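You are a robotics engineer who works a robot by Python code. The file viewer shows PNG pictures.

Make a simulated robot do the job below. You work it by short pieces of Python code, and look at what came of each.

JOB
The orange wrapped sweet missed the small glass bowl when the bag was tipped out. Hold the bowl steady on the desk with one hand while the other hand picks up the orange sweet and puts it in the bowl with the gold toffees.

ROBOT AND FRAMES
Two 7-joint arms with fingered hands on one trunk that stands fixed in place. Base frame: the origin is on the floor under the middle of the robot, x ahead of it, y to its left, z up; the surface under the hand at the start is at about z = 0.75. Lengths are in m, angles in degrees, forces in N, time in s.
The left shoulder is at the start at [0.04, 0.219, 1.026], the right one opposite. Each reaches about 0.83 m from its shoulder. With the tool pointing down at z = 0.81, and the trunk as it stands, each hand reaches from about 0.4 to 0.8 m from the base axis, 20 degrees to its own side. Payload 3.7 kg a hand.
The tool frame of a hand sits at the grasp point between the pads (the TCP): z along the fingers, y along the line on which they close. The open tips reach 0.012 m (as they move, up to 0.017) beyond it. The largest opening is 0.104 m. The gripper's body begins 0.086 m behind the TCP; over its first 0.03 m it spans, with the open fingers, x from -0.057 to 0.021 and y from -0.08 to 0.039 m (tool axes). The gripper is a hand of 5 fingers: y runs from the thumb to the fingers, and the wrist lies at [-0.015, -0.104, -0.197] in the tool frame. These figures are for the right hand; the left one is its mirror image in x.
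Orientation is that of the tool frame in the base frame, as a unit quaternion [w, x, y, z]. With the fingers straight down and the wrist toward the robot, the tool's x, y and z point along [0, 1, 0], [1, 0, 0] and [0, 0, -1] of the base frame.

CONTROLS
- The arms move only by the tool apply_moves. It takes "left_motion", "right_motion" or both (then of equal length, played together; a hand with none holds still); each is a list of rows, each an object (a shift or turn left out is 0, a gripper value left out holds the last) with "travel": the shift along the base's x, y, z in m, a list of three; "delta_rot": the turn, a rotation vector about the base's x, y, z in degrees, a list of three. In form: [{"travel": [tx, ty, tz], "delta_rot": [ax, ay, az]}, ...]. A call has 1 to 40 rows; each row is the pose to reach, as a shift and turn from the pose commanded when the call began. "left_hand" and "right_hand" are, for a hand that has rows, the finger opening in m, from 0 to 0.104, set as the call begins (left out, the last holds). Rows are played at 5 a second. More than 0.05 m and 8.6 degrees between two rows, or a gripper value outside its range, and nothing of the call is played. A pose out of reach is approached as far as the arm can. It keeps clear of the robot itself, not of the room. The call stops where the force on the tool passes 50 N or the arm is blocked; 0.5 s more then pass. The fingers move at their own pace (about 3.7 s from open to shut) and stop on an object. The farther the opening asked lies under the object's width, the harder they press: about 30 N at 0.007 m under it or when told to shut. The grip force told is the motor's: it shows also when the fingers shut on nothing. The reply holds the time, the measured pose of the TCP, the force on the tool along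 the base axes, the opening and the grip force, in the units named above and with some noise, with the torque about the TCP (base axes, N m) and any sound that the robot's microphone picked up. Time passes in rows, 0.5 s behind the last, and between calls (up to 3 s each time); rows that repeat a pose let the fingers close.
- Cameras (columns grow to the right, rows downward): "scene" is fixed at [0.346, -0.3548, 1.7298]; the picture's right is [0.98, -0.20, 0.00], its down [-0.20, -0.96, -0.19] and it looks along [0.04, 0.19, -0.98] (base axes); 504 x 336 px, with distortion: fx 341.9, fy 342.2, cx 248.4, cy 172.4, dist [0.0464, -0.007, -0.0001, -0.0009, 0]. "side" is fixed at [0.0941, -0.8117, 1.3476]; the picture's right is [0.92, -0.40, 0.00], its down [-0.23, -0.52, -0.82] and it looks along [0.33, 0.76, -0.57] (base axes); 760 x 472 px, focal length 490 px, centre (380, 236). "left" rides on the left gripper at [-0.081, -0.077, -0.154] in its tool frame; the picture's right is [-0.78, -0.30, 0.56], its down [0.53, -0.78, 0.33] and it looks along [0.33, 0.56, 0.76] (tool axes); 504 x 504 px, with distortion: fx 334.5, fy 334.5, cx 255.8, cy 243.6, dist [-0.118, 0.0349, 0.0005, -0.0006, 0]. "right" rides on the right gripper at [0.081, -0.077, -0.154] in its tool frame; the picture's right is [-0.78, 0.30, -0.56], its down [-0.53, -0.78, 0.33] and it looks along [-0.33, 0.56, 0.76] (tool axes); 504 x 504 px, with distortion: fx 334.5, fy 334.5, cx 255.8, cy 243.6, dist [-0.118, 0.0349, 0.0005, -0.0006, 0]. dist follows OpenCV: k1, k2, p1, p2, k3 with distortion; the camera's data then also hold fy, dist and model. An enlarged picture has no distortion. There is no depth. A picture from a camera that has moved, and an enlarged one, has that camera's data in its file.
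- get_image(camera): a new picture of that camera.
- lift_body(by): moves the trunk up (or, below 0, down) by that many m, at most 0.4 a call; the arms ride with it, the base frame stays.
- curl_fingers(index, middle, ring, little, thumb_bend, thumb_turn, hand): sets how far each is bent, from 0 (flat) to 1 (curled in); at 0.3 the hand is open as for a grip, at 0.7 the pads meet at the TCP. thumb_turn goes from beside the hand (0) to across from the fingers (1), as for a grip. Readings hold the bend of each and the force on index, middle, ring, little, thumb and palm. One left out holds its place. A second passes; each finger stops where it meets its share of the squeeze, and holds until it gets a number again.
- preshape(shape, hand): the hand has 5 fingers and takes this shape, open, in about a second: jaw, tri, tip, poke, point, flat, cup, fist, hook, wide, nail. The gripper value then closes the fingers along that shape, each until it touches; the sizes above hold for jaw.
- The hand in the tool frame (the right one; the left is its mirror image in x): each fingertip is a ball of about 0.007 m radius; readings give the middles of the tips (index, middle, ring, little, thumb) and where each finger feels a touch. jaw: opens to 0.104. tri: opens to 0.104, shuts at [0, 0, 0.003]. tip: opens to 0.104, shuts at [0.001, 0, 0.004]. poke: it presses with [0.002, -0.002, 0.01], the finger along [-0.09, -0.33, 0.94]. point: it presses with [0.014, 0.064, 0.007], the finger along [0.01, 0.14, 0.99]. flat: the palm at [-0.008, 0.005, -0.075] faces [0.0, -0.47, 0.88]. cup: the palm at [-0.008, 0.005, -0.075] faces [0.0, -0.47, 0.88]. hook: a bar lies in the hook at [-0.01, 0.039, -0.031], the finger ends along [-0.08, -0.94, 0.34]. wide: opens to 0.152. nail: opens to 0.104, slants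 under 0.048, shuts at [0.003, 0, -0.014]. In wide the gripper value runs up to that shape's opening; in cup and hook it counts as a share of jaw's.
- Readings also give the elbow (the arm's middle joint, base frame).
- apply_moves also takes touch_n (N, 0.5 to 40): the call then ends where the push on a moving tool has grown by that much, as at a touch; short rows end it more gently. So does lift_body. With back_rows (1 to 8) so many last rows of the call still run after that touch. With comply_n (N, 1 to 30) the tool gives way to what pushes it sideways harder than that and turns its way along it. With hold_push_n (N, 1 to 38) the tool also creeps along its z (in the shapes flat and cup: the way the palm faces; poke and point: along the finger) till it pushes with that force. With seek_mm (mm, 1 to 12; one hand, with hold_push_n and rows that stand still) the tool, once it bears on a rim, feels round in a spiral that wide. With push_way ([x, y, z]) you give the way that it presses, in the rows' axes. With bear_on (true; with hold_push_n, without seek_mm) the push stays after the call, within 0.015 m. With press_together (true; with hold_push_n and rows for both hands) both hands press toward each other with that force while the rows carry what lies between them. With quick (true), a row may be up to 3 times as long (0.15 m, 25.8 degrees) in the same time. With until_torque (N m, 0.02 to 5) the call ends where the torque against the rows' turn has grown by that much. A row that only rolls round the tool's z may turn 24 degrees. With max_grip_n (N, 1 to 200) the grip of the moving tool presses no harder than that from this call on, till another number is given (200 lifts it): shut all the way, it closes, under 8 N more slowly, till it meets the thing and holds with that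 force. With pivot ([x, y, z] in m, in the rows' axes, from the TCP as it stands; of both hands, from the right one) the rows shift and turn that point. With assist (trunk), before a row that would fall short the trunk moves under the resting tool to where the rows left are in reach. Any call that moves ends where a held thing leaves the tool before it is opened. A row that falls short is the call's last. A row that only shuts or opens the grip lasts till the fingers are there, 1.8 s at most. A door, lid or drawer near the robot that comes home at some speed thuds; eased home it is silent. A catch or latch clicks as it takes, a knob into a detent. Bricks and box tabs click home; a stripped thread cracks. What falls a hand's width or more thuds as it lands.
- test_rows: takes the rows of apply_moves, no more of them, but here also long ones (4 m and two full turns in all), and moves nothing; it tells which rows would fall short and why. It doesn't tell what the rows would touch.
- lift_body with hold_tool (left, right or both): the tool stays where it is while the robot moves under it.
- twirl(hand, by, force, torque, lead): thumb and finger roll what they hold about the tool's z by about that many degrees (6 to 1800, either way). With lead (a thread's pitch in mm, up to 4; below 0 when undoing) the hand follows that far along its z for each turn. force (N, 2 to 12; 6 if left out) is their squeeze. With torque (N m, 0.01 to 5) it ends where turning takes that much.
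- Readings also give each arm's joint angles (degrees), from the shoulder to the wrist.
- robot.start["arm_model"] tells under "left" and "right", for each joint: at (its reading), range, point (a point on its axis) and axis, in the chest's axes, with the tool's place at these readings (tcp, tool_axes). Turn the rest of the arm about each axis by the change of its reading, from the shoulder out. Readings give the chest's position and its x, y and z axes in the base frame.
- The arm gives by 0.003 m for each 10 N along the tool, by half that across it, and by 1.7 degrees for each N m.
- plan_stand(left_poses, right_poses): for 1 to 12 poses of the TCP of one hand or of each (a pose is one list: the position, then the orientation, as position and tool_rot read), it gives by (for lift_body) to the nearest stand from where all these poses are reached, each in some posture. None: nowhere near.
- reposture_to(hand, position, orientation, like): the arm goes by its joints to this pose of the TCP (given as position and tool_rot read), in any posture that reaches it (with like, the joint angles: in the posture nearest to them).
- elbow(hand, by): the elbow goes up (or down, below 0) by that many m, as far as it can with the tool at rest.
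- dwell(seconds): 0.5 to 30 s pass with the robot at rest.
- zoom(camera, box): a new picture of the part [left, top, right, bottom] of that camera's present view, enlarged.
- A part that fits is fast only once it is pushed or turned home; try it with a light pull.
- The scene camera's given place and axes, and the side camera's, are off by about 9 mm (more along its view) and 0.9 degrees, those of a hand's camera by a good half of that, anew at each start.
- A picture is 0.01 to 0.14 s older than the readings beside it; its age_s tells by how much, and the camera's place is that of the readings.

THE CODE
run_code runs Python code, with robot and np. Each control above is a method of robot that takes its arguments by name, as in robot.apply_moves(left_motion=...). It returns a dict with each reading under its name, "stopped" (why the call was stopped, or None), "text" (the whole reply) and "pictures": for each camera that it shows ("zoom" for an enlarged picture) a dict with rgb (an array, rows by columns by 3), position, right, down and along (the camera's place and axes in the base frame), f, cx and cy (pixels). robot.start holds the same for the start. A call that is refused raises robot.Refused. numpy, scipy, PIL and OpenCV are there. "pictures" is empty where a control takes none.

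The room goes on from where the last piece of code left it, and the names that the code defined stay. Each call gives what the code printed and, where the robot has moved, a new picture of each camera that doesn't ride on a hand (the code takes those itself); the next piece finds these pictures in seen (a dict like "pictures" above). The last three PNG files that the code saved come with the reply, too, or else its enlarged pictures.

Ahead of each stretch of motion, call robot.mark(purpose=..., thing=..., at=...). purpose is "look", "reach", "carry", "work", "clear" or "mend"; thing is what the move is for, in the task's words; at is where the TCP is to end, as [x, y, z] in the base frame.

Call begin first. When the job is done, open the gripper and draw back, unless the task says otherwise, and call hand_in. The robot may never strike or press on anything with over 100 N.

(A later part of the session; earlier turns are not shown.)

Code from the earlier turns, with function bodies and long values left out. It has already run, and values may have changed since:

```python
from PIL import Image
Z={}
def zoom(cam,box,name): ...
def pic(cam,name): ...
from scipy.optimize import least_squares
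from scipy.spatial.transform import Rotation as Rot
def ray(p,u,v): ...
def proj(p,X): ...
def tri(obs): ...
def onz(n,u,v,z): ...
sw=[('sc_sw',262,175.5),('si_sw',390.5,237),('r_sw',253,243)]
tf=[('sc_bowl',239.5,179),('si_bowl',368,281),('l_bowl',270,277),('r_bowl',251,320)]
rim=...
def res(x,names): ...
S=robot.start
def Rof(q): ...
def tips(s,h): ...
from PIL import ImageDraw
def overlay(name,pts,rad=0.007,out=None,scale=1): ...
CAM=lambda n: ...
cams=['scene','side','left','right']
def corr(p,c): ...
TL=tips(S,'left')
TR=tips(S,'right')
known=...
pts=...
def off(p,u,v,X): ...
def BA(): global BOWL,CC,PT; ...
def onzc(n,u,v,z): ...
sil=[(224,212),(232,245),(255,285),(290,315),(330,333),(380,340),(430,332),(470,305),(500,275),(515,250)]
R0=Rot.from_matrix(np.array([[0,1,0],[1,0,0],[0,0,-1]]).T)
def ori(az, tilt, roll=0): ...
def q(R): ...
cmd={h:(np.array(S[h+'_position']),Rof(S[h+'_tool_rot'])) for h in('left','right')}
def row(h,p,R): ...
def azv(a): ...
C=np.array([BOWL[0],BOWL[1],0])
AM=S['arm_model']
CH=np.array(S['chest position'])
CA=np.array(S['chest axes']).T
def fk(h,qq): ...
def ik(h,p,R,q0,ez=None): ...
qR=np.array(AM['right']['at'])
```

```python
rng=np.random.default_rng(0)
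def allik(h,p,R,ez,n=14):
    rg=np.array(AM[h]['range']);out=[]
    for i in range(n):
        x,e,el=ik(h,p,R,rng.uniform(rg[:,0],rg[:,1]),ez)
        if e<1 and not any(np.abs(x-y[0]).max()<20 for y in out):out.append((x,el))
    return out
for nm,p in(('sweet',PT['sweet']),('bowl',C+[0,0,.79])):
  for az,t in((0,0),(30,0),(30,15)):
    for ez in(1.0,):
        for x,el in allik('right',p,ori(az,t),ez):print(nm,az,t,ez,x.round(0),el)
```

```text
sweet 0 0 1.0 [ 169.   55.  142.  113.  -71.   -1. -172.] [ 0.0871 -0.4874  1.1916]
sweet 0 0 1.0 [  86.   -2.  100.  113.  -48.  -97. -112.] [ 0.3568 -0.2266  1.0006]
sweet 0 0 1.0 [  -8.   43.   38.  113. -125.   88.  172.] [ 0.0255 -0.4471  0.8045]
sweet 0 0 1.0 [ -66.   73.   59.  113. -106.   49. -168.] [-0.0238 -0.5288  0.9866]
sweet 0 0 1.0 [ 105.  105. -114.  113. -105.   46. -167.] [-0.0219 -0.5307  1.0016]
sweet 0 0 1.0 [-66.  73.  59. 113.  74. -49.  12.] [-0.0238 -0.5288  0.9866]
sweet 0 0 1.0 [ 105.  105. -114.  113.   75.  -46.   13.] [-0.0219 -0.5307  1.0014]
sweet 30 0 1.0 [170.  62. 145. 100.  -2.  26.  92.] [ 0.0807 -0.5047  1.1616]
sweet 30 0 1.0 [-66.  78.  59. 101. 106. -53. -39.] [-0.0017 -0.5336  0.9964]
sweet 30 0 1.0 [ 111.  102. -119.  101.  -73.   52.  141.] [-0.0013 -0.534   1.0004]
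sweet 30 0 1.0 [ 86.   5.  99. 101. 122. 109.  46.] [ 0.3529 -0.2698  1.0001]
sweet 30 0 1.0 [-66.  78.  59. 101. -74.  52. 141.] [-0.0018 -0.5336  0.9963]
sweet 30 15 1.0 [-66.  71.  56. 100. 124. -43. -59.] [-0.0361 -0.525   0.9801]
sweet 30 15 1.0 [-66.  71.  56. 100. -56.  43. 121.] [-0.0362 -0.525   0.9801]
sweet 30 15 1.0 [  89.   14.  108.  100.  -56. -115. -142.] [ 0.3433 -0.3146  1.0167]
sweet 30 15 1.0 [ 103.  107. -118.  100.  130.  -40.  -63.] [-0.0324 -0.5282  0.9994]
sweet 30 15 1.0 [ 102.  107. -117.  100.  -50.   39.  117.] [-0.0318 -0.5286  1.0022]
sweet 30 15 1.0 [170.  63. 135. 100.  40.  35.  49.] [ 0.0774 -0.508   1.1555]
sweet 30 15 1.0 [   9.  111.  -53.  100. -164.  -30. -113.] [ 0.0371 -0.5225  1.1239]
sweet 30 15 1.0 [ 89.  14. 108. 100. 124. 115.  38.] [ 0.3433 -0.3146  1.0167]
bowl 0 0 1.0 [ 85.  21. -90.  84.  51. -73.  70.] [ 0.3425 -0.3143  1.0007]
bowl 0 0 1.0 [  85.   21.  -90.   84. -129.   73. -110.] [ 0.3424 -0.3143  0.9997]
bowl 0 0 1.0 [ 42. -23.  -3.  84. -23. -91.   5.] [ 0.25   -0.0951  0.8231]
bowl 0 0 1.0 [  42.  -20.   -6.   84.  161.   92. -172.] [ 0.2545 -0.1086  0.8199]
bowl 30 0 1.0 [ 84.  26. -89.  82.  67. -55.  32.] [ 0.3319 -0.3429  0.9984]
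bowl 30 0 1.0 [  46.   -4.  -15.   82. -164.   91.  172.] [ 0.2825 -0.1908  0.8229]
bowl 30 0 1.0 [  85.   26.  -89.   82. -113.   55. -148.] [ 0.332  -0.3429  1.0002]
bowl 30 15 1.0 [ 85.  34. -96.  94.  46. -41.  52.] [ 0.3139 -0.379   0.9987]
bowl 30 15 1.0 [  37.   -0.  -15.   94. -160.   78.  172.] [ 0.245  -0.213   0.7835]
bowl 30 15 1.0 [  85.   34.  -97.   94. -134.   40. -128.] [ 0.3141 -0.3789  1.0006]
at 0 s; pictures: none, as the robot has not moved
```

```python
def sweep(h,qa,qb):
    ps=[];Rs=[];E=[]
    for s in np.linspace(0,1,21):
        p,R,P=fk(h,qa+(qb-qa)*s);ps.append(p);Rs.append(R);E.append(P[3])
    ps=np.array(ps);d=ps[-1]-ps[0];L=np.linalg.norm(d);d/=L
    dev=np.linalg.norm((ps-ps[0])-np.outer((ps-ps[0])@d,d),axis=1).max()
    return 'dev %.3f len %.2f/%.2f turn %.0f minz %.3f'%(dev,np.linalg.norm(np.diff(ps,axis=0),axis=1).sum(),L,sum(np.degrees((Rs[i+1]*Rs[i].inv()).magnitude()) for i in range(20)),ps[:,2].min())
pS=PT['sweet']
for az,t,q0 in[(0,0,[105,105,-114,113,-105,46,-167]),(0,10,[105,105,-114,113,-105,46,-167]),(15,0,[60,105,-80,113,-115,30,-150]),(30,0,[60,105,-80,113,-115,30,-150]),(40,0,[111,102,-119,101,107,-52,-39])]:
    for ez in(1.12,1.07,1.02,0.97):
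        x,e,el=ik('right',pS+[0,0,.1],ori(az,t),q0,ez+.03)
        x2,e2,el2=ik('right',pS,ori(az,t),x,ez)
        print(az,t,ez,x.round(0),round(e,1),x2.round(0),round(e2,1),sweep('right',qR,x))
```

```text
0 0 1.12 [  29.  117.  -43.  114.  -77.   34. -172.] 0.0 [  19.  110.  -49.  113.  -98.   21. -158.] 0.0 dev 0.045 len 0.33/0.31 turn 8 minz 0.864
0 0 1.07 [  48.  110.  -53.  114.  -86.   45. -169.] 0.0 [  51.  105.  -72.  113. -101.   32. -162.] 0.0 dev 0.041 len 0.33/0.31 turn 6 minz 0.864
0 0 1.02 [  76.  106.  -72.  114.  -92.   55. -169.] 0.0 [  91.  104. -104.  113. -104.   42. -166.] 0.0 dev 0.050 len 0.34/0.31 turn 13 minz 0.864
0 0 0.97 [ 111.  105. -100.  114.  -97.   66. -170.] 0.0 [ 123.  108. -127.  113. -107.   52. -170.] 0.0 dev 0.074 len 0.36/0.31 turn 23 minz 0.864
0 10 1.12 [  37.  120.  -55.  119.  -83.   20. -169.] 0.0 [  28.  111.  -63.  117. -137.    9. -123.] 0.0 dev 0.052 len 0.34/0.31 turn 13 minz 0.864
0 10 1.07 [  56.  115.  -65.  119.  -90.   31. -168.] 0.0 [  58.  108.  -84.  117. -115.   19. -152.] 0.0 dev 0.047 len 0.33/0.31 turn 11 minz 0.864
0 10 1.02 [  79.  112.  -80.  119.  -95.   41. -169.] 0.0 [  90.  109. -107.  117. -111.   29. -162.] 0.0 dev 0.054 len 0.34/0.31 turn 15 minz 0.864
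0 10 0.97 [ 104.  112.  -97.  119.  -99.   51. -170.] 0.0 [ 114.  114. -123.  117. -111.   38. -169.] 0.0 dev 0.073 len 0.36/0.31 turn 21 minz 0.864
15 0 1.12 [  48.  110.  -52.  117.  -90.   46. -172.] 18.6 [   4.  116.  -42.  114.  -90.   10. -172.] 10.0 dev 0.041 len 0.33/0.31 turn 10 minz 0.862
15 0 1.07 [  49.  109.  -53.  117.  -90.   46. -172.] 18.6 [   5.  115.  -42.  114.  -90.   10. -172.] 10.0 dev 0.041 len 0.33/0.31 turn 10 minz 0.862
15 0 1.02 [  50.  109.  -54.  117.  -90.   47. -172.] 18.7 [   6.  115.  -43.  114.  -91.   11. -172.] 9.9 dev 0.041 len 0.33/0.31 turn 10 minz 0.862
15 0 0.97 [  51.  109.  -54.  117.  -90.   47. -172.] 18.7 [   7.  115.  -43.  114.  -91.   11. -172.] 9.9 dev 0.041 len 0.33/0.31 turn 10 minz 0.862
30 0 1.12 [  -7.  136.  -39.  101. -164.  -38.  -95.] 0.0 [ -17.  123.  -34.  101. -164.  -27. -103.] 0.0 dev 0.197 len 0.53/0.31 turn 87 minz 0.864
30 0 1.07 [  -7.  136.  -39.  101. -164.  -38.  -95.] 0.1 [ -17.  123.  -34.  101. -164.  -27. -103.] 0.0 dev 0.197 len 0.53/0.31 turn 87 minz 0.864
30 0 1.02 [  -7.  136.  -39.  101. -164.  -38.  -95.] 0.1 [ -17.  123.  -34.  101. -164.  -27. -103.] 0.1 dev 0.197 len 0.53/0.31 turn 87 minz 0.864
30 0 0.97 [  -7.  136.  -39.  101. -164.  -38.  -95.] 0.1 [ -17.  123.  -34.  100. -164.  -27. -103.] 0.1 dev 0.197 len 0.53/0.31 turn 87 minz 0.864
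40 0 1.12 [ 14. 115. -33.  97. 148. -50. -66.] 0.0 [ -1. 109. -33.  96. 155. -37. -78.] 0.0 dev 0.281 len 1.06/0.31 turn 349 minz 0.864
40 0 1.07 [ 32. 106. -40.  97. 133. -57. -55.] 0.0 [ 28. 101. -51.  96. 133. -44. -63.] 0.0 dev 0.297 len 1.08/0.31 turn 349 minz 0.864
40 0 1.02 [ 68. 100. -65.  97. 120. -66. -48.] 0.0 [  91.   98. -103.   96.  119.  -53.  -55.] 0.0 dev 0.319 len 1.10/0.31 turn 351 minz 0.864
40 0 0.97 [ 125.  100. -113.   97.  111.  -75.  -43.] 0.0 [ 138.  104. -139.   96.  107.  -63.  -50.] 0.0 dev 0.351 len 1.13/0.31 turn 354 minz 0.864
at 0 s; pictures: none, as the robot has not moved
```

```python
for az,t in((0,0),(-15,0),(8,0)):
  for azb,tb in((20,10),(40,15)):
    RR=ori(az,t);RB=ori(azb,tb)
    print(az,t,azb,tb,robot.test_rows(right_motion=[row('right',pS+[0,0,.08],RR),row('right',pS,RR),row('right',pS+[0,0,.1],RR),row('right',C+[0,0,.87],RB),row('right',C+[0,0,.79],RB)])['text'].split('\n')[0])
```

```text
0 0 20 10 every row is in reach
0 0 40 15 every row is in reach
-15 0 20 10 every row is in reach
-15 0 40 15 every row is in reach
8 0 20 10 right hand would fall short: row 1, 2, 3, 4, 5 (row 1: joint 7 at its end (1 is at the shoulder); short by 0.054 m and 1.0 degrees; another posture of the arm reaches the last pose; with assist the robot looks for a place from which the rows are in reach)
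8 0 40 15 right hand would fall short: row 1, 2, 3, 4, 5 (row 1: joint 7 at its end (1 is at the shoulder); short by 0.054 m and 1.0 degrees; another posture of the arm reaches the last pose; with assist the robot looks for a place from which the rows are in reach)
at 0 s; pictures: scene, side
```

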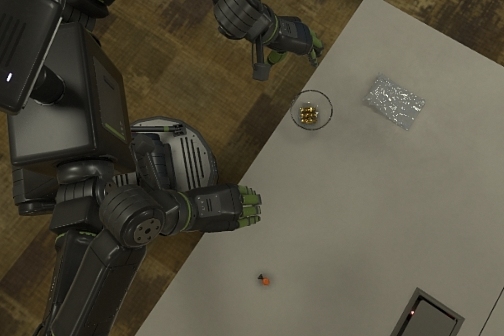

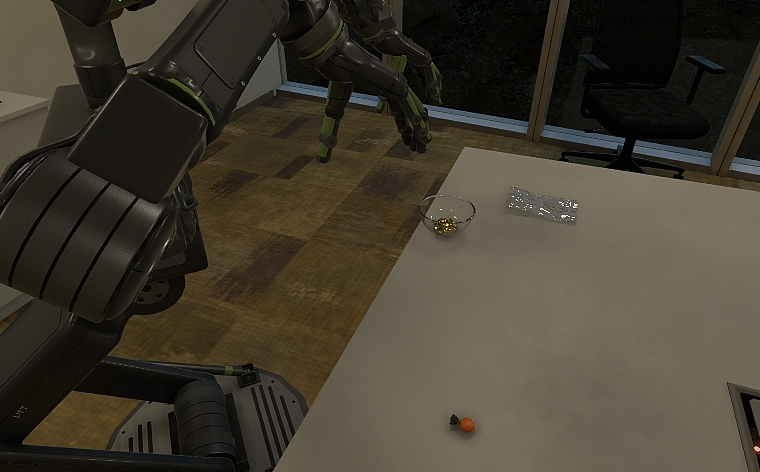

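```python
from scipy.spatial.transform import Slerp
def ease(n): 
    s=np.arange(1,n+1)/n;return s*s*(3-2*s)
def line(h,p,R,n):
    p0,Ra=cmd[h];sl=Slerp([0,1],Rot.concatenate([Ra,R]))
    return [(p0+(np.array(p)-p0)*s,sl(s)) for s in ease(n)]
def rows(h,poses): return [row(h,p,R) for p,R in poses]
def show(r,h):
    print('stopped',r['stopped'],'clock',r['clock'])
    for l in r['text'].split('\n'):
        if not l.startswith(('left' if h=='right' else 'right' if h=='left' else '@','chest axes','trunk','clock')):print(l)
def go(h,poses,hand=None,**k):
    global last
    a={h+'_motion':rows(h,poses)}
    if hand is not None:a[h+'_hand']=hand
    r=robot.apply_moves(**a,**k);last=r
    cmd[h]=poses[-1] if not r['stopped'] else (np.array(r[h+'_position']),Rof(r[h+'_tool_rot']))
    return r
AZL=-55;RL=ori(AZL,28)
pinch=C-0.0545*azv(AZL)+[0,0,0.794]
pL=pinch-RL.apply([0,0,.004]);preL=pL-RL.apply([0,0,.055])
P=line('left',preL,RL,13)
t=robot.test_rows(left_motion=rows('left',P+[(pL,RL)]));print(t['text'])
if t['text'].startswith('every row'):
    robot.mark(purpose='reach',thing='small glass bowl',at=[float(a) for a in pL])
    r=robot.preshape(shape='tri',hand='left');print(r['left_fingertips'])
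    r=go('left',P,hand=0.036);show(r,'left')
    pic('left','l1')
```

```text
every row is in reach
left fingertips at the last pose, as now bent (base frame): [[0.587, -0.045, 0.823], [0.602, -0.036, 0.823], [0.615, -0.026, 0.827], [0.621, -0.008, 0.842], [0.532, 0.044, 0.769]]
[[-0.0083, 0.0581, 0.0026], [0.0092, 0.0592, 0.0046], [0.025, -0.0081, -0.0512], [0.0357, -0.0084, -0.0555], [-0.0005, -0.0593, 0.0026]]
stopped None clock 4.5
left_position: [0.5463, 0.0215, 0.8476]
left_tool_rot: [0.231, 0.924, 0.295, 0.072]
left_ft_force: [-0.5, -0.3, 0.3]
left_torque: [0.0, 0.02, 0.01]
left_opening: 0.034
left_grasp_force: 0.1
left_shape: tri
left_bend: [0.56, 0.56, 0.95, 0.96, 0.57, 1.0]
left_finger forces: [0.0, 0.0, 0.0, 0.1, 0.1, 0.0]
left_fingertips: [[-0.0078, 0.0248, 0.0043], [0.0088, 0.025, 0.0036], [0.0252, -0.0068, -0.0552], [0.0357, -0.0078, -0.0607], [-0.0004, -0.0254, 0.0025]]
left_joint angles: [87.6, 42.9, -96.6, 101.5, -105.8, 17.8, -166.2]
left_elbow: [0.2852, 0.4194, 1.0138]
left joints allow a turn about the tool's z of: [0.0, 0.0]
chest position: [0.002, -0.0007, 1.0265]
l1 (504, 504, 3) {'position': array([0.3994, 0.0902, 0.9488]), 'right': array([-0.6364, -0.4488, -0.6273]), 'down': array([ 0.1277,  0.7406, -0.6596]), 'along': array([ 0.7606, -0.5   , -0.4141]), 'f': 334.5, 'cx': 255.8, 'cy': 243.6, 'fy': 334.5, 'dist': array([-0.118 ,  0.0349,  0.0005, -0.0006,  0.    ]), 'model': 'radial', 'age_s': 0.043}
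at 4 s; pictures: scene, side, l1.png
```

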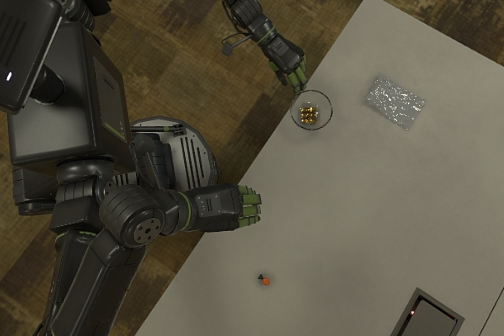

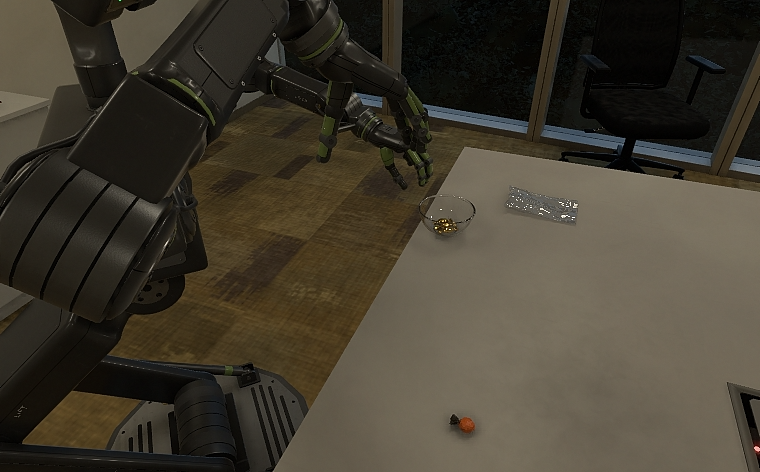

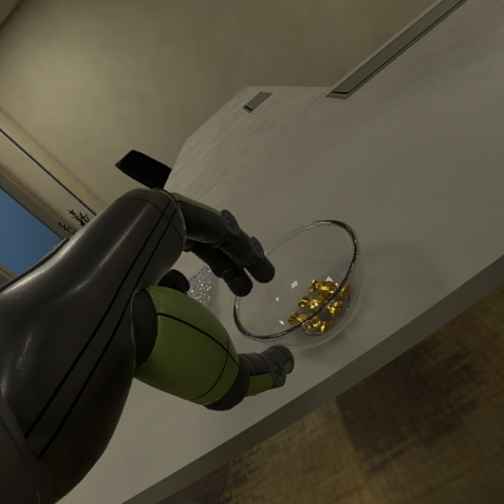

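```python
T1=tips(last,'left')
def ov2(name,balls,dots=(),scale=2,rad=.007):
    p=corr(Z[name],CC[CAM(name)]);a=p['rgb'].astype(float)/255
    im=Image.fromarray((a**0.6*255).astype(np.uint8));im=im.resize((im.width*scale,im.height*scale),Image.LANCZOS);d=ImageDraw.Draw(im)
    for X in balls:
        u,v=(proj(p,X)[0]+.5)*scale-.5;r=rad*p['f']/((X-p['position'])@p['along'])*scale
        if r>0:d.ellipse([u-r,v-r,u+r,v+r],outline='red')
    for X in dots:
        u,v=(proj(p,X)[0]+.5)*scale-.5;d.ellipse([u-1.5,v-1.5,u+1.5,v+1.5],fill='cyan')
    im.save(name+'.png')
def ring(): return [np.array(BOWL[:3])+BOWL[3]*azv(a) for a in range(0,360,10)]
zoom('left',[200,200,400,400],'l_b1');ov2('l_b1',T1,ring()+[PT['tf'],PT['tf1'],PT['tf3']])
zoom('side',[360,150,495,245],'si_b1');ov2('si_b1',T1,ring(),scale=2)
zoom('scene',[255,60,360,135],'sc_b1');ov2('sc_b1',T1,ring(),scale=2)
```

```text
l_b1 (504, 504, 3) {'position': array([0.3994, 0.0902, 0.9488]), 'right': array([-0.6364, -0.4488, -0.6273]), 'down': array([ 0.1277,  0.7406, -0.6596]), 'along': array([ 0.7606, -0.5   , -0.4141]), 'f': 808.5, 'cx': 138.6, 'cy': 108.0, 'age_s': 0.043}
si_b1 (472, 760, 3) {'position': array([ 0.0941, -0.8117,  1.3476]), 'right': array([ 0.9155, -0.4022,  0.    ]), 'down': array([-0.2273, -0.5175, -0.825 ]), 'along': array([ 0.3318,  0.7553, -0.5652]), 'f': 2432.1, 'cx': 144.0, 'cy': 427.3, 'age_s': 0.048}
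sc_b1 (332, 504, 3) {'position': array([ 0.346 , -0.3548,  1.7298]), 'right': array([ 0.9796, -0.2008,  0.    ]), 'down': array([-0.1971, -0.9618, -0.1902]), 'along': array([ 0.0382,  0.1863, -0.9817]), 'f': 1521.6, 'cx': -9.9, 'cy': 497.1, 'age_s': 0.044}
at 4 s; pictures: l_b1.png, si_b1.png, sc_b1.png
```

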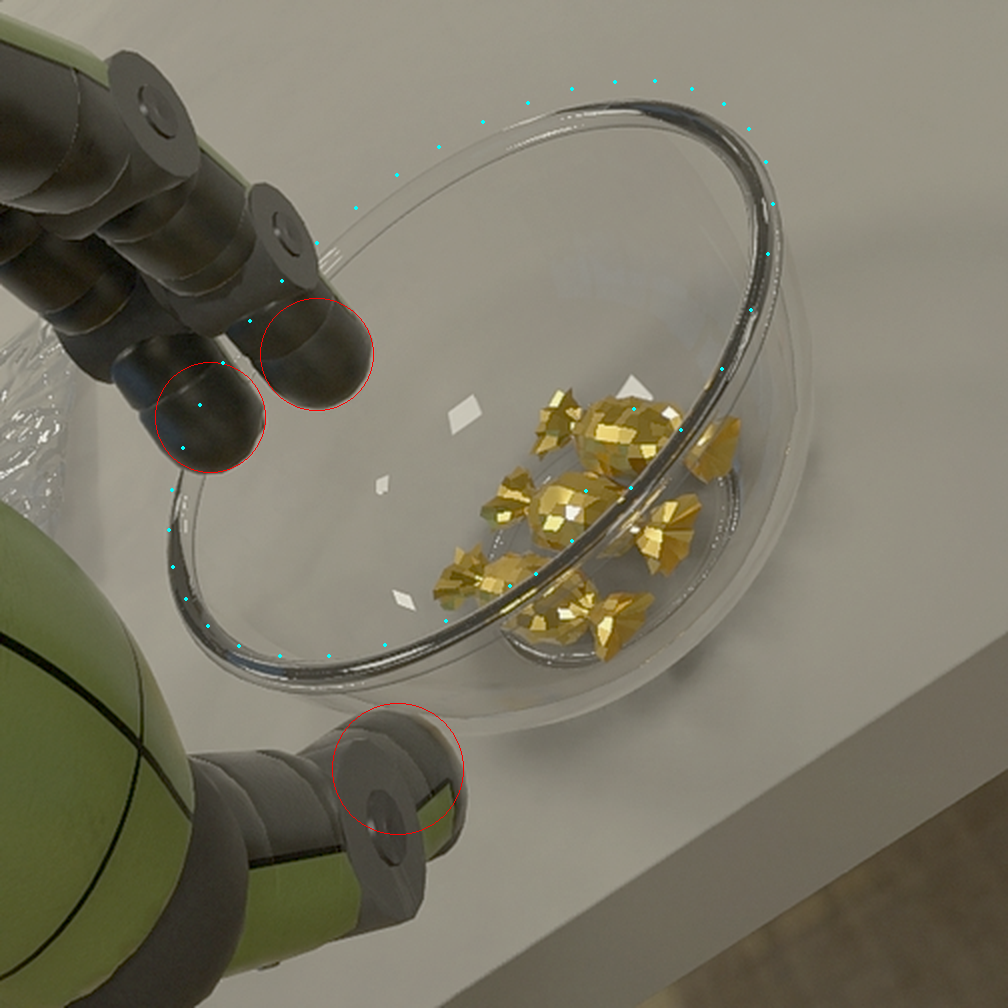

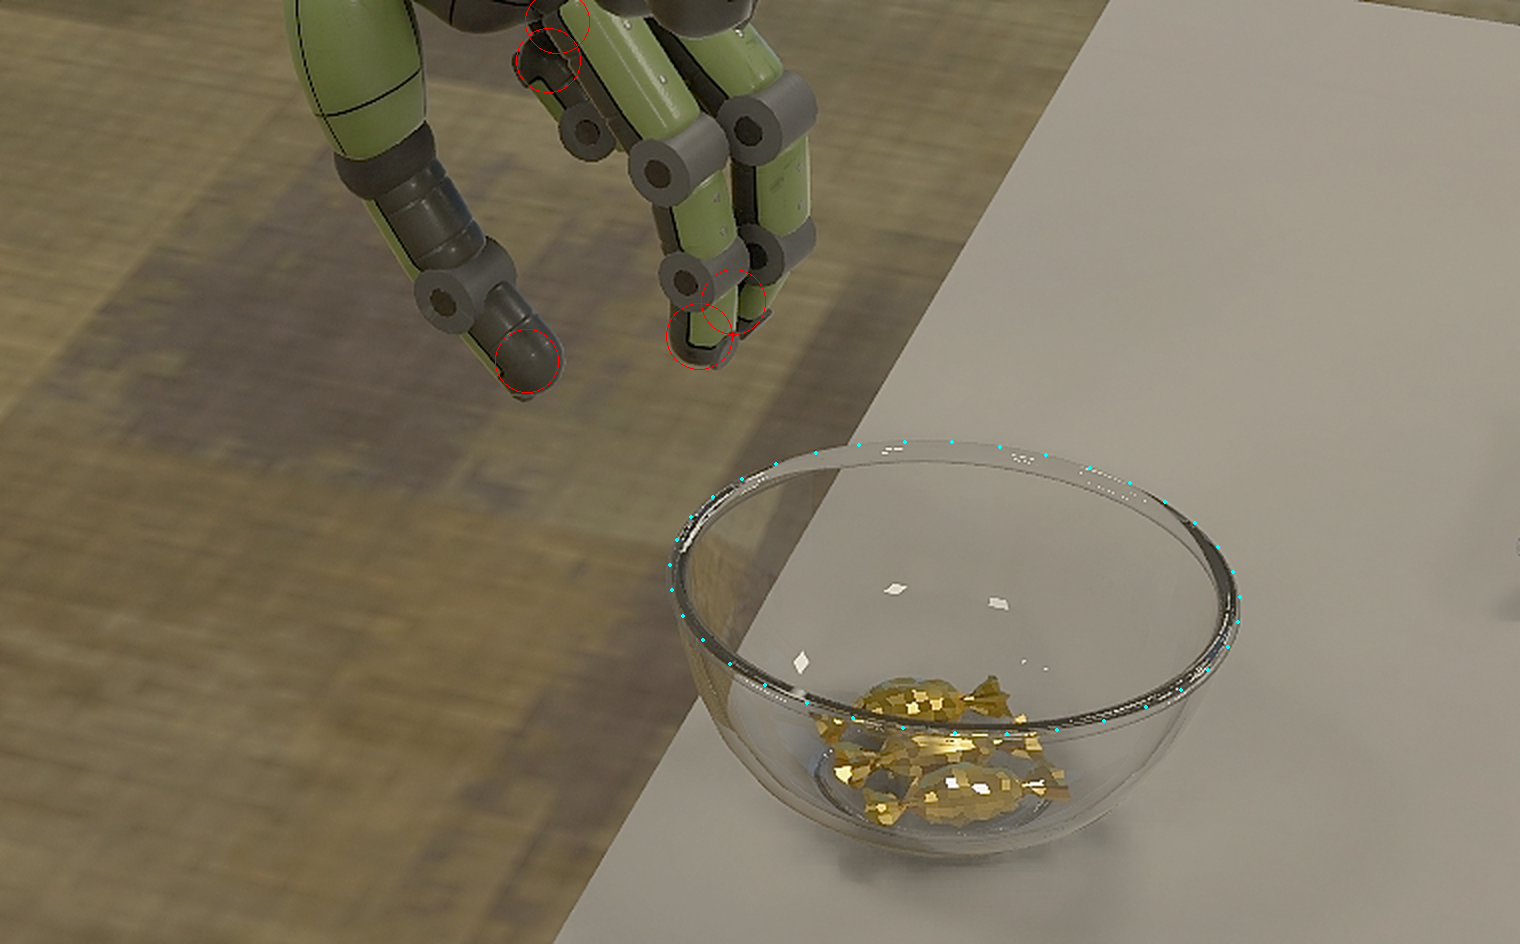

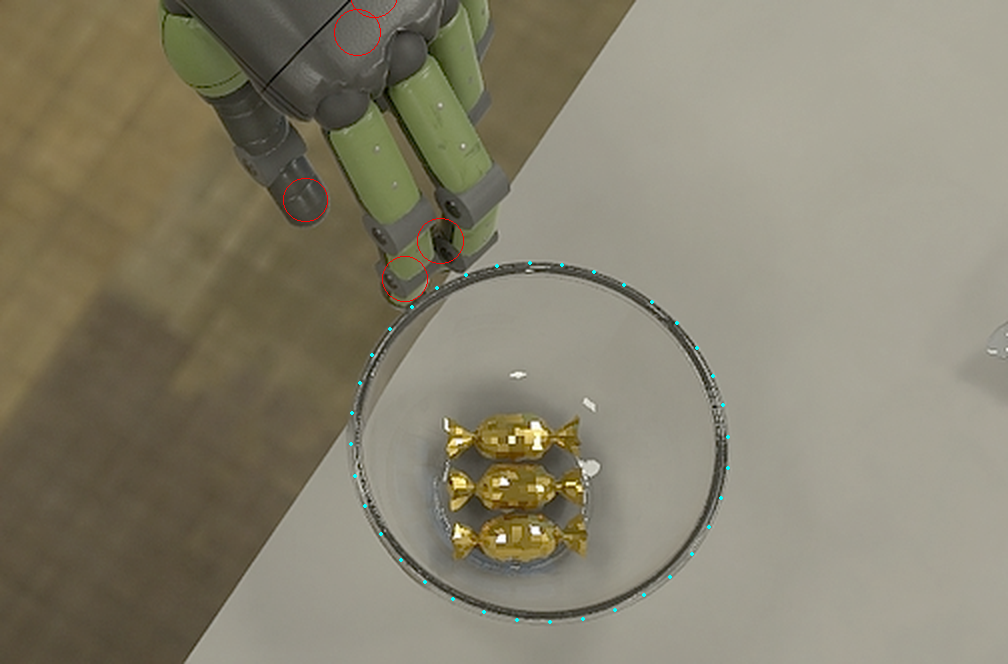

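```python
known+=[('l_b1',317/2,354/2,T1[0],.0007),('l_b1',210/2,418/2,T1[1],.0007),('l_b1',400/2,778/2,T1[4],.002),
('si_b1',700/2,335/2,T1[0],.001),('si_b1',530/2,362/2,T1[4],.0015),('sc_b1',305/2,201/2,T1[4],.0015),('sc_b1',404/2,283/2,T1[0],.001)]
rim['l_b1']=[(u/2,v/2) for u,v in [(168,560),(200,648),(300,694),(430,664),(600,553),(720,412),(781,240),(745,135),(630,99),(500,131),(380,209)]]
pts['tf']=tf+[('l_b1',585/2,514/2)];pts['tf3'].append(('l_b1',634/2,437/2));pts['tf1'].append(('l_b1',537/2,597/2))
TH=np.linspace(0,2*np.pi,720,endpoint=False)
def ringdist(o,d,b):
    Q=o+d*(b[2]-o[2])/d[2];e=Q-b[:3];r=np.linalg.norm(e);e/=r
    t=np.array([-e[1],e[0],0]);n=np.cross(t,d);n/=np.linalg.norm(n)
    return (r-b[3])*abs(n@e)
def BA():
    global CC,PT,BOWL
    names=list(pts)
    x0=np.concatenate([np.zeros(24),[0.593,-0.044,0.803,0.059]]+[tri(pts[n])[0] for n in names])
    def f(x):
        C={c:x[6*i:6*i+6] for i,c in enumerate(cams)};P={n:corr(Z[n],C[CAM(n)]) for n in Z}
        o=[]
        for c in cams:
            k=1 if c in('scene','side') else .55
            o+=list(C[c][:3]/(np.array([.005,.005,.008])*k))+list(C[c][3:]/(np.radians(.55)*k))
        for n,u,v,X,s in known:o+=list(off(P[n],u,v,X)/s)
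        for i,k in enumerate(names):
            for n,u,v in pts[k]:o+=list(off(P[n],u,v,x[28+3*i:31+3*i])/.0012)
        b=x[24:28]
        for n in rim:
            for u,v in rim[n]:o.append((ringdist(*ray(P[n],u,v),b)-.0022)/.0015)
        return np.array(o)
    r=least_squares(f,x0,x_scale=0.01);x=r.x;sd=np.sqrt(np.diag(np.linalg.inv(r.jac.T@r.jac)))
    CC={c:x[6*i:6*i+6] for i,c in enumerate(cams)};BOWL=x[24:28];PT={k:x[28+3*i:31+3*i] for i,k in enumerate(names)}
    for c in cams:print(c,CC[c][:3],np.degrees(CC[c][3:]))
    print('bowl',BOWL,sd[24:28])
    for i,k in enumerate(names):print(k,PT[k],sd[28+3*i:31+3*i])
    print('rms',np.sqrt(np.mean(r.fun**2)),np.abs(r.fun).max())
BA()
sil2=[(800,310),(814,390),(812,450),(795,520),(760,580),(715,635),(660,680),(600,710),(540,729),(480,736)]
sil3=[(690,665),(700,700),(720,742),(750,782),(790,815),(850,843),(960,858),(1060,840),(1130,795),(1170,752),(1200,700)]
for z in np.arange(0.80,0.749,-0.005):
    print(round(z,3),round(min(np.hypot(*(onzc('l_b1',u/2,v/2,z)[:2]-BOWL[:2])) for u,v in sil2),4),round(min(np.hypot(*(onzc('si_b1',u/2,v/2,z)[:2]-BOWL[:2])) for u,v in sil3),4))
```

```text
scene [ 0.0046  0.0012 -0.0141] [-0.4286 -0.0837 -0.4119]
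side [ 0.0044 -0.0024 -0.0013] [ 0.1596  0.1538 -0.0325]
left [-0.0018 -0.0037  0.0041] [ 0.22   -0.3858  0.014 ]
right [-0.0035  0.0013  0.0046] [ 0.0769 -0.424   0.1303]
bowl [ 0.5968 -0.044   0.8056  0.0588] [0.0007 0.0006 0.0007 0.0003]
sweet [ 0.3725 -0.4887  0.7601] [0.0016 0.0017 0.003 ]
neck [ 0.3653 -0.4801  0.7609] [0.0016 0.0016 0.003 ]
tf [ 0.5967 -0.0444  0.7623] [0.0009 0.0008 0.0013]
tf1 [ 0.5997 -0.0267  0.7623] [0.0009 0.0008 0.0013]
tf3 [ 0.5935 -0.0622  0.762 ] [0.0009 0.0008 0.0013]
rms 0.4649273795898293 1.758250401091233
0.8 0.0627 0.0617
0.795 0.0593 0.0586
0.79 0.0564 0.0565
0.785 0.0542 0.0555
0.78 0.0526 0.0534
0.775 0.0507 0.0513
0.77 0.0481 0.0479
0.765 0.0442 0.045
0.76 0.0397 0.0392
0.755 0.0347 0.0319
0.75 0.0296 0.0247
at 4 s; pictures: none, as the robot has not moved
```

```python
C=np.array([BOWL[0],BOWL[1],0])
RL=ori(AZL,26)
pinch=C-0.0547*azv(AZL)+[0,0,0.792]
pL=pinch-RL.apply([0,0,.0035])
P=line('left',pL,RL,7)
t=robot.test_rows(left_motion=rows('left',P));print(t['text'])
if t['text'].startswith('every row'):
    robot.mark(purpose='reach',thing='small glass bowl',at=[float(a) for a in pL])
    r=go('left',P,hand=0.022);show(r,'left');print(pL)
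    if not r['stopped'] and np.linalg.norm(np.array(r['left_position'])-pL)<.003 and max(r['left_finger forces'])<.5:
        robot.mark(purpose='work',thing='small glass bowl (hold it steady on the desk)',at=[float(a) for a in pL])
        r=go('left',[cmd['left']],hand=0.0,max_grip_n=6);show(r,'left')
    T2=tips(r,'left')
    zoom('left',[200,140,460,400],'l_b2');ov2('l_b2',T2,ring())
    zoom('side',[380,160,500,250],'si_b2');ov2('si_b2',T2,ring(),scale=1)
    zoom('scene',[255,65,360,140],'sc_b2');ov2('sc_b2',T2,ring(),scale=2)
```

```text
every row is in reach
left fingertips at the last pose, as now bent (base frame): [[0.571, -0.02, 0.804], [0.585, -0.011, 0.804], [0.567, 0.043, 0.843], [0.574, 0.052, 0.848], [0.551, 0.022, 0.782]]
stopped None clock 6.9
left_position: [0.5641, 0.0047, 0.7955]
left_tool_rot: [0.214, 0.929, 0.294, 0.067]
left_ft_force: [0.9, -0.1, -0.3]
left_torque: [0.02, -0.02, -0.04]
left_opening: 0.021
left_grasp_force: 0.0
left_shape: tri
left_bend: [0.61, 0.62, 0.95, 0.96, 0.62, 1.0]
left_finger forces: [0.0, 0.0, 0.0, 0.1, 0.0, 0.0]
left_fingertips: [[-0.0085, 0.0178, 0.0039], [0.0098, 0.0174, 0.0036], [0.0252, -0.0068, -0.0552], [0.0373, -0.0076, -0.0617], [0.0005, -0.0197, 0.0033]]
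left_joint angles: [89.9, 35.8, -107.2, 94.2, -110.5, 10.4, -159.4]
left_elbow: [0.3128, 0.3908, 1.015]
left joints allow a turn about the tool's z of: [0.0, -360.0]
chest position: [0.0016, -0.0019, 1.0216]
[0.5645 0.0021 0.7951]
stopped None clock 8.6
left_position: [0.5641, 0.0046, 0.796]
left_tool_rot: [0.215, 0.929, 0.294, 0.068]
left_ft_force: [0.7, -0.9, 0.4]
left_mean force: [0.18, -0.11, 0.58]
left_torque: [-0.03, 0.02, -0.01]
left_opening: 0.0
left_grasp_force: 5.6
left_shape: tri
left_bend: [0.69, 0.7, 0.99, 1.0, 0.7, 1.0]
left_finger forces: [4.4, 2.3, 0.1, 0.0, 6.3, 0.1]
left_fingertips: [[-0.0095, 0.0062, 0.005], [0.0083, 0.0073, 0.0043], [0.0246, -0.0071, -0.0608], [0.0355, -0.0085, -0.0662], [-0.0003, -0.0071, 0.0025]]
left_touch: [[-0.0099, 0.0016, 0.0048], [0.0093, 0.0032, 0.0028], -, -, [-0.001, -0.0019, 0.0036]]
left_joint angles: [90.0, 35.8, -107.2, 94.2, -110.5, 10.4, -159.4]
left_elbow: [0.3128, 0.3908, 1.015]
left joints allow a turn about the tool's z of: [0.0, -360.0]
chest position: [0.0015, -0.0019, 1.0216]
l_b2 (504, 504, 3) {'position': array([0.4177, 0.0703, 0.9017]), 'right': array([-0.6466, -0.4291, -0.6307]), 'down': array([ 0.1184,  0.7603, -0.6387]), 'along': array([ 0.7536, -0.4877, -0.4407]), 'f': 609.8, 'cx': 105.2, 'cy': 199.5, 'age_s': 0.051}
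si_b2 (472, 760, 3) {'position': array([ 0.0941, -0.8117,  1.3476]), 'right': array([ 0.9155, -0.4022,  0.    ]), 'down': array([-0.2273, -0.5175, -0.825 ]), 'along': array([ 0.3318,  0.7553, -0.5652]), 'f': 2567.2, 'cx': 65.3, 'cy': 398.6, 'age_s': 0.023}
sc_b2 (332, 504, 3) {'position': array([ 0.346 , -0.3548,  1.7298]), 'right': array([ 0.9796, -0.2008,  0.    ]), 'down': array([-0.1971, -0.9618, -0.1902]), 'along': array([ 0.0382,  0.1863, -0.9817]), 'f': 1521.6, 'cx': -9.9, 'cy': 475.2, 'age_s': 0.019}
at 9 s; pictures: scene, side, l_b2.png, si_b2.png, sc_b2.png
```

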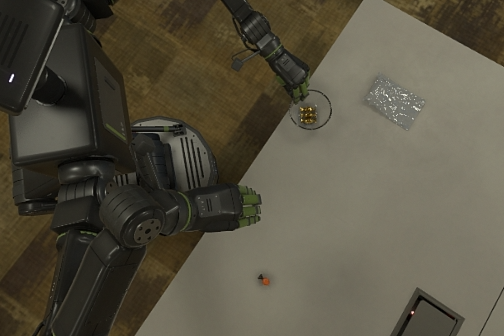

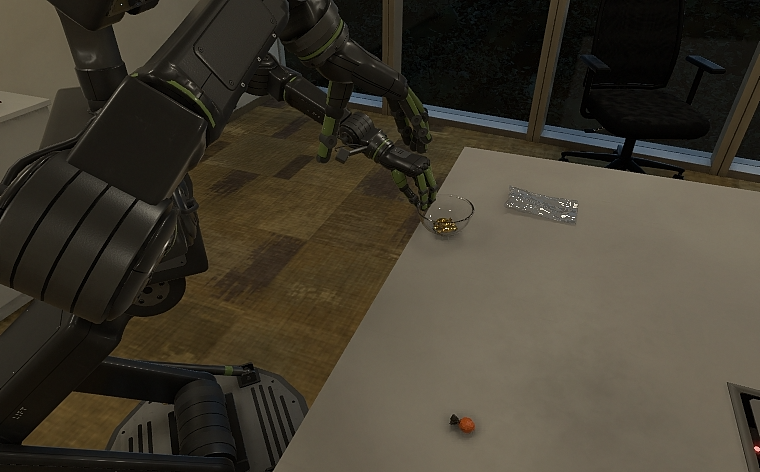

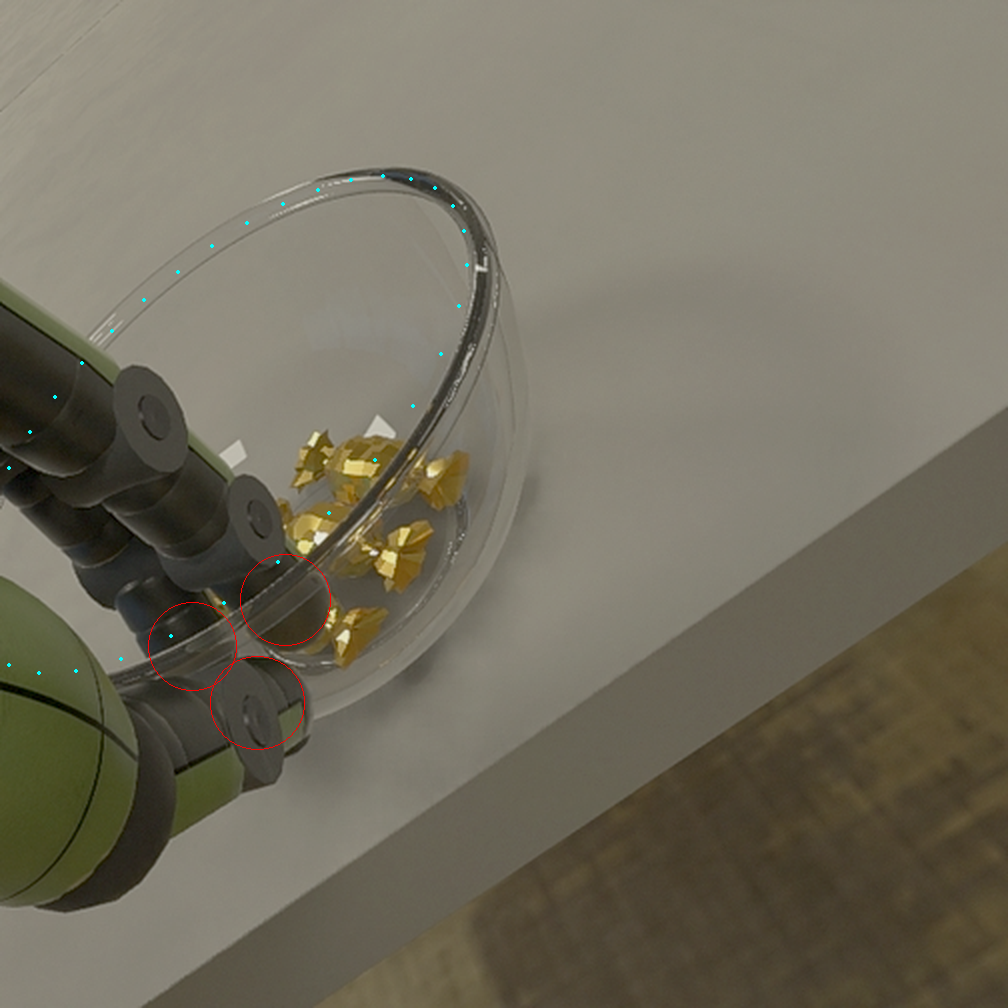

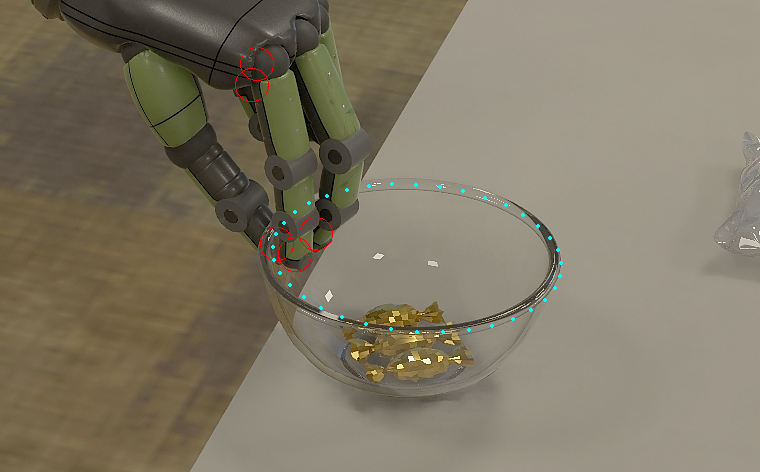

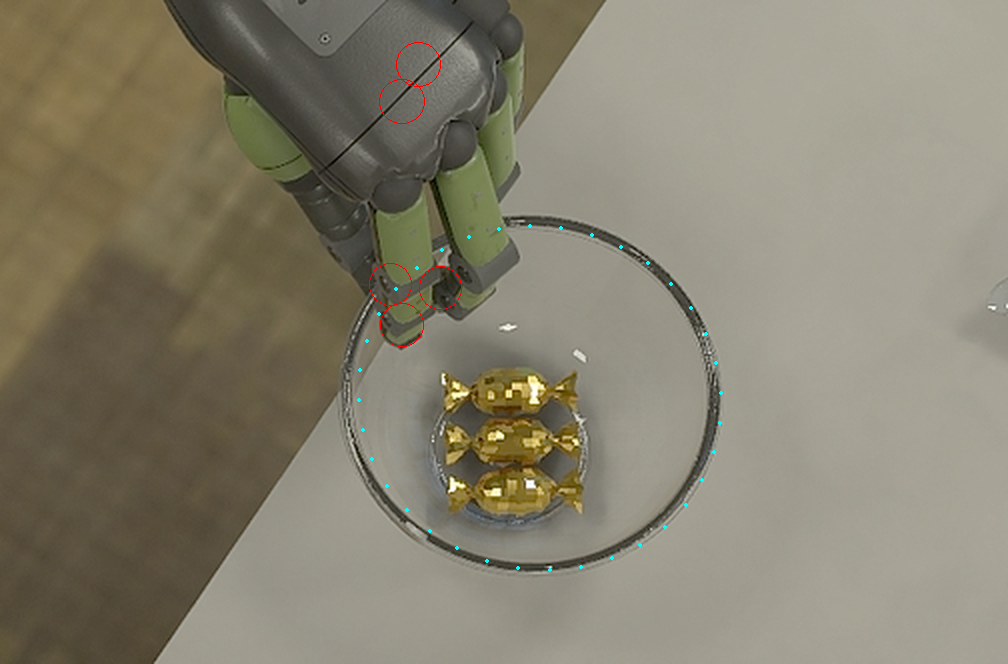

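```python
RR=ori(-2,0);pS=PT['sweet'].copy()
pG=pS+[0,0.001,0.004]
P=line('right',pG+[0,0,.055],RR,13)
RB=ori(40,15);pB=C+[0.004,-0.010,0.79]
t=robot.test_rows(right_motion=rows('right',P+[(pG,RR),(pG+[0,0,.1],RR),(pB+[0,0,.07],RB),(pB,RB)]));print(t['text'])
if t['text'].startswith('every row'):
    robot.mark(purpose='reach',thing='orange wrapped sweet',at=[float(a) for a in pG])
    r=robot.preshape(shape='tri',hand='right')
    r=go('right',P,hand=0.046);show(r,'both')
    T3=tips(r,'right')
    pic('right','r1')
    zoom('right',[120,200,320,400],'r_s1');ov2('r_s1',T3,[PT['sweet'],PT['neck']])
    zoom('side',[400,350,540,450],'si_s1');ov2('si_s1',T3,[PT['sweet'],PT['neck']],scale=1)
```

```text
every row is in reach
right fingertips at the last pose, as now bent (base frame): [[0.64, -0.011, 0.803], [0.651, -0.023, 0.802], [0.662, -0.036, 0.806], [0.666, -0.052, 0.824], [0.557, -0.088, 0.774]]
stopped None clock 13.2
left_position: [0.5645, 0.005, 0.7968]
left_tool_rot: [0.214, 0.929, 0.295, 0.069]
left_ft_force: [0.1, 0.6, 0.7]
left_torque: [0.03, 0.02, 0.03]
left_opening: 0.0
left_grasp_force: 6.0
left_shape: tri
left_bend: [0.7, 0.7, 1.0, 1.0, 0.7, 1.0]
left_finger forces: [4.6, 2.3, 0.1, 0.1, 7.0, 0.0]
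left_fingertips: [[-0.0089, 0.0056, 0.0031], [0.0075, 0.0074, 0.0045], [0.0253, -0.003, -0.0652], [0.037, -0.0048, -0.071], [-0.0003, -0.008, 0.0039]]
left_touch: [[-0.0104, 0.0003, 0.0043], [0.0082, 0.0016, 0.0026], -, -, [-0.0005, -0.0018, 0.0041]]
left_joint angles: [90.0, 35.9, -107.3, 94.2, -110.5, 10.4, -159.4]
left_elbow: [0.3078, 0.3908, 1.0147]
right_position: [0.373, -0.4846, 0.8193]
right_tool_rot: [-0.001, 0.719, 0.695, 0.001]
right_ft_force: [-0.2, 0.0, -0.5]
right_torque: [0.02, 0.02, 0.0]
right_opening: 0.0461
right_grasp_force: 0.0
right_shape: tri
right_bend: [0.53, 0.53, 0.95, 0.96, 0.52, 1.0]
right_finger forces: [0.0, 0.1, 0.0, 0.0, 0.1, 0.1]
right_fingertips: [[0.009, 0.0296, 0.0031], [-0.0091, 0.0298, 0.0036], [-0.025, -0.0069, -0.0553], [-0.0374, -0.0089, -0.0617], [0.0002, -0.0314, 0.0024]]
right_joint angles: [-22.4, 62.7, 43.7, 116.0, -111.8, 80.0, -172.2]
right_elbow: [0.0038, -0.5064, 0.8916]
right joints allow a turn about the tool's z of: [360.0, 0.0]
chest position: [0.0015, -0.0023, 1.0218]
r1 (504, 504, 3) {'position': array([ 0.2991, -0.4012,  0.9746]), 'right': array([ 0.2705, -0.7854,  0.5568]), 'down': array([-0.7953, -0.5082, -0.3305]), 'along': array([ 0.5426, -0.3534, -0.7621]), 'f': 334.5, 'cx': 255.8, 'cy': 243.6, 'fy': 334.5, 'dist': array([-0.118 ,  0.0349,  0.0005, -0.0006,  0.    ]), 'model': 'radial', 'age_s': 0.037}
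r_s1 (504, 504, 3) {'position': array([ 0.2991, -0.4012,  0.9746]), 'right': array([ 0.2705, -0.7854,  0.5568]), 'down': array([-0.7953, -0.5082, -0.3305]), 'along': array([ 0.5426, -0.3534, -0.7621]), 'f': 810.9, 'cx': 343.4, 'cy': 108.0, 'age_s': 0.037}
si_s1 (472, 760, 3) {'position': array([ 0.0941, -0.8117,  1.3476]), 'right': array([ 0.9155, -0.4022,  0.    ]), 'down': array([-0.2273, -0.5175, -0.825 ]), 'along': array([ 0.3318,  0.7553, -0.5652]), 'f': 2310.5, 'cx': -44.8, 'cy': -538.1, 'age_s': 0.022}
at 13 s; pictures: scene, side, r1.png, r_s1.png, si_s1.png
```

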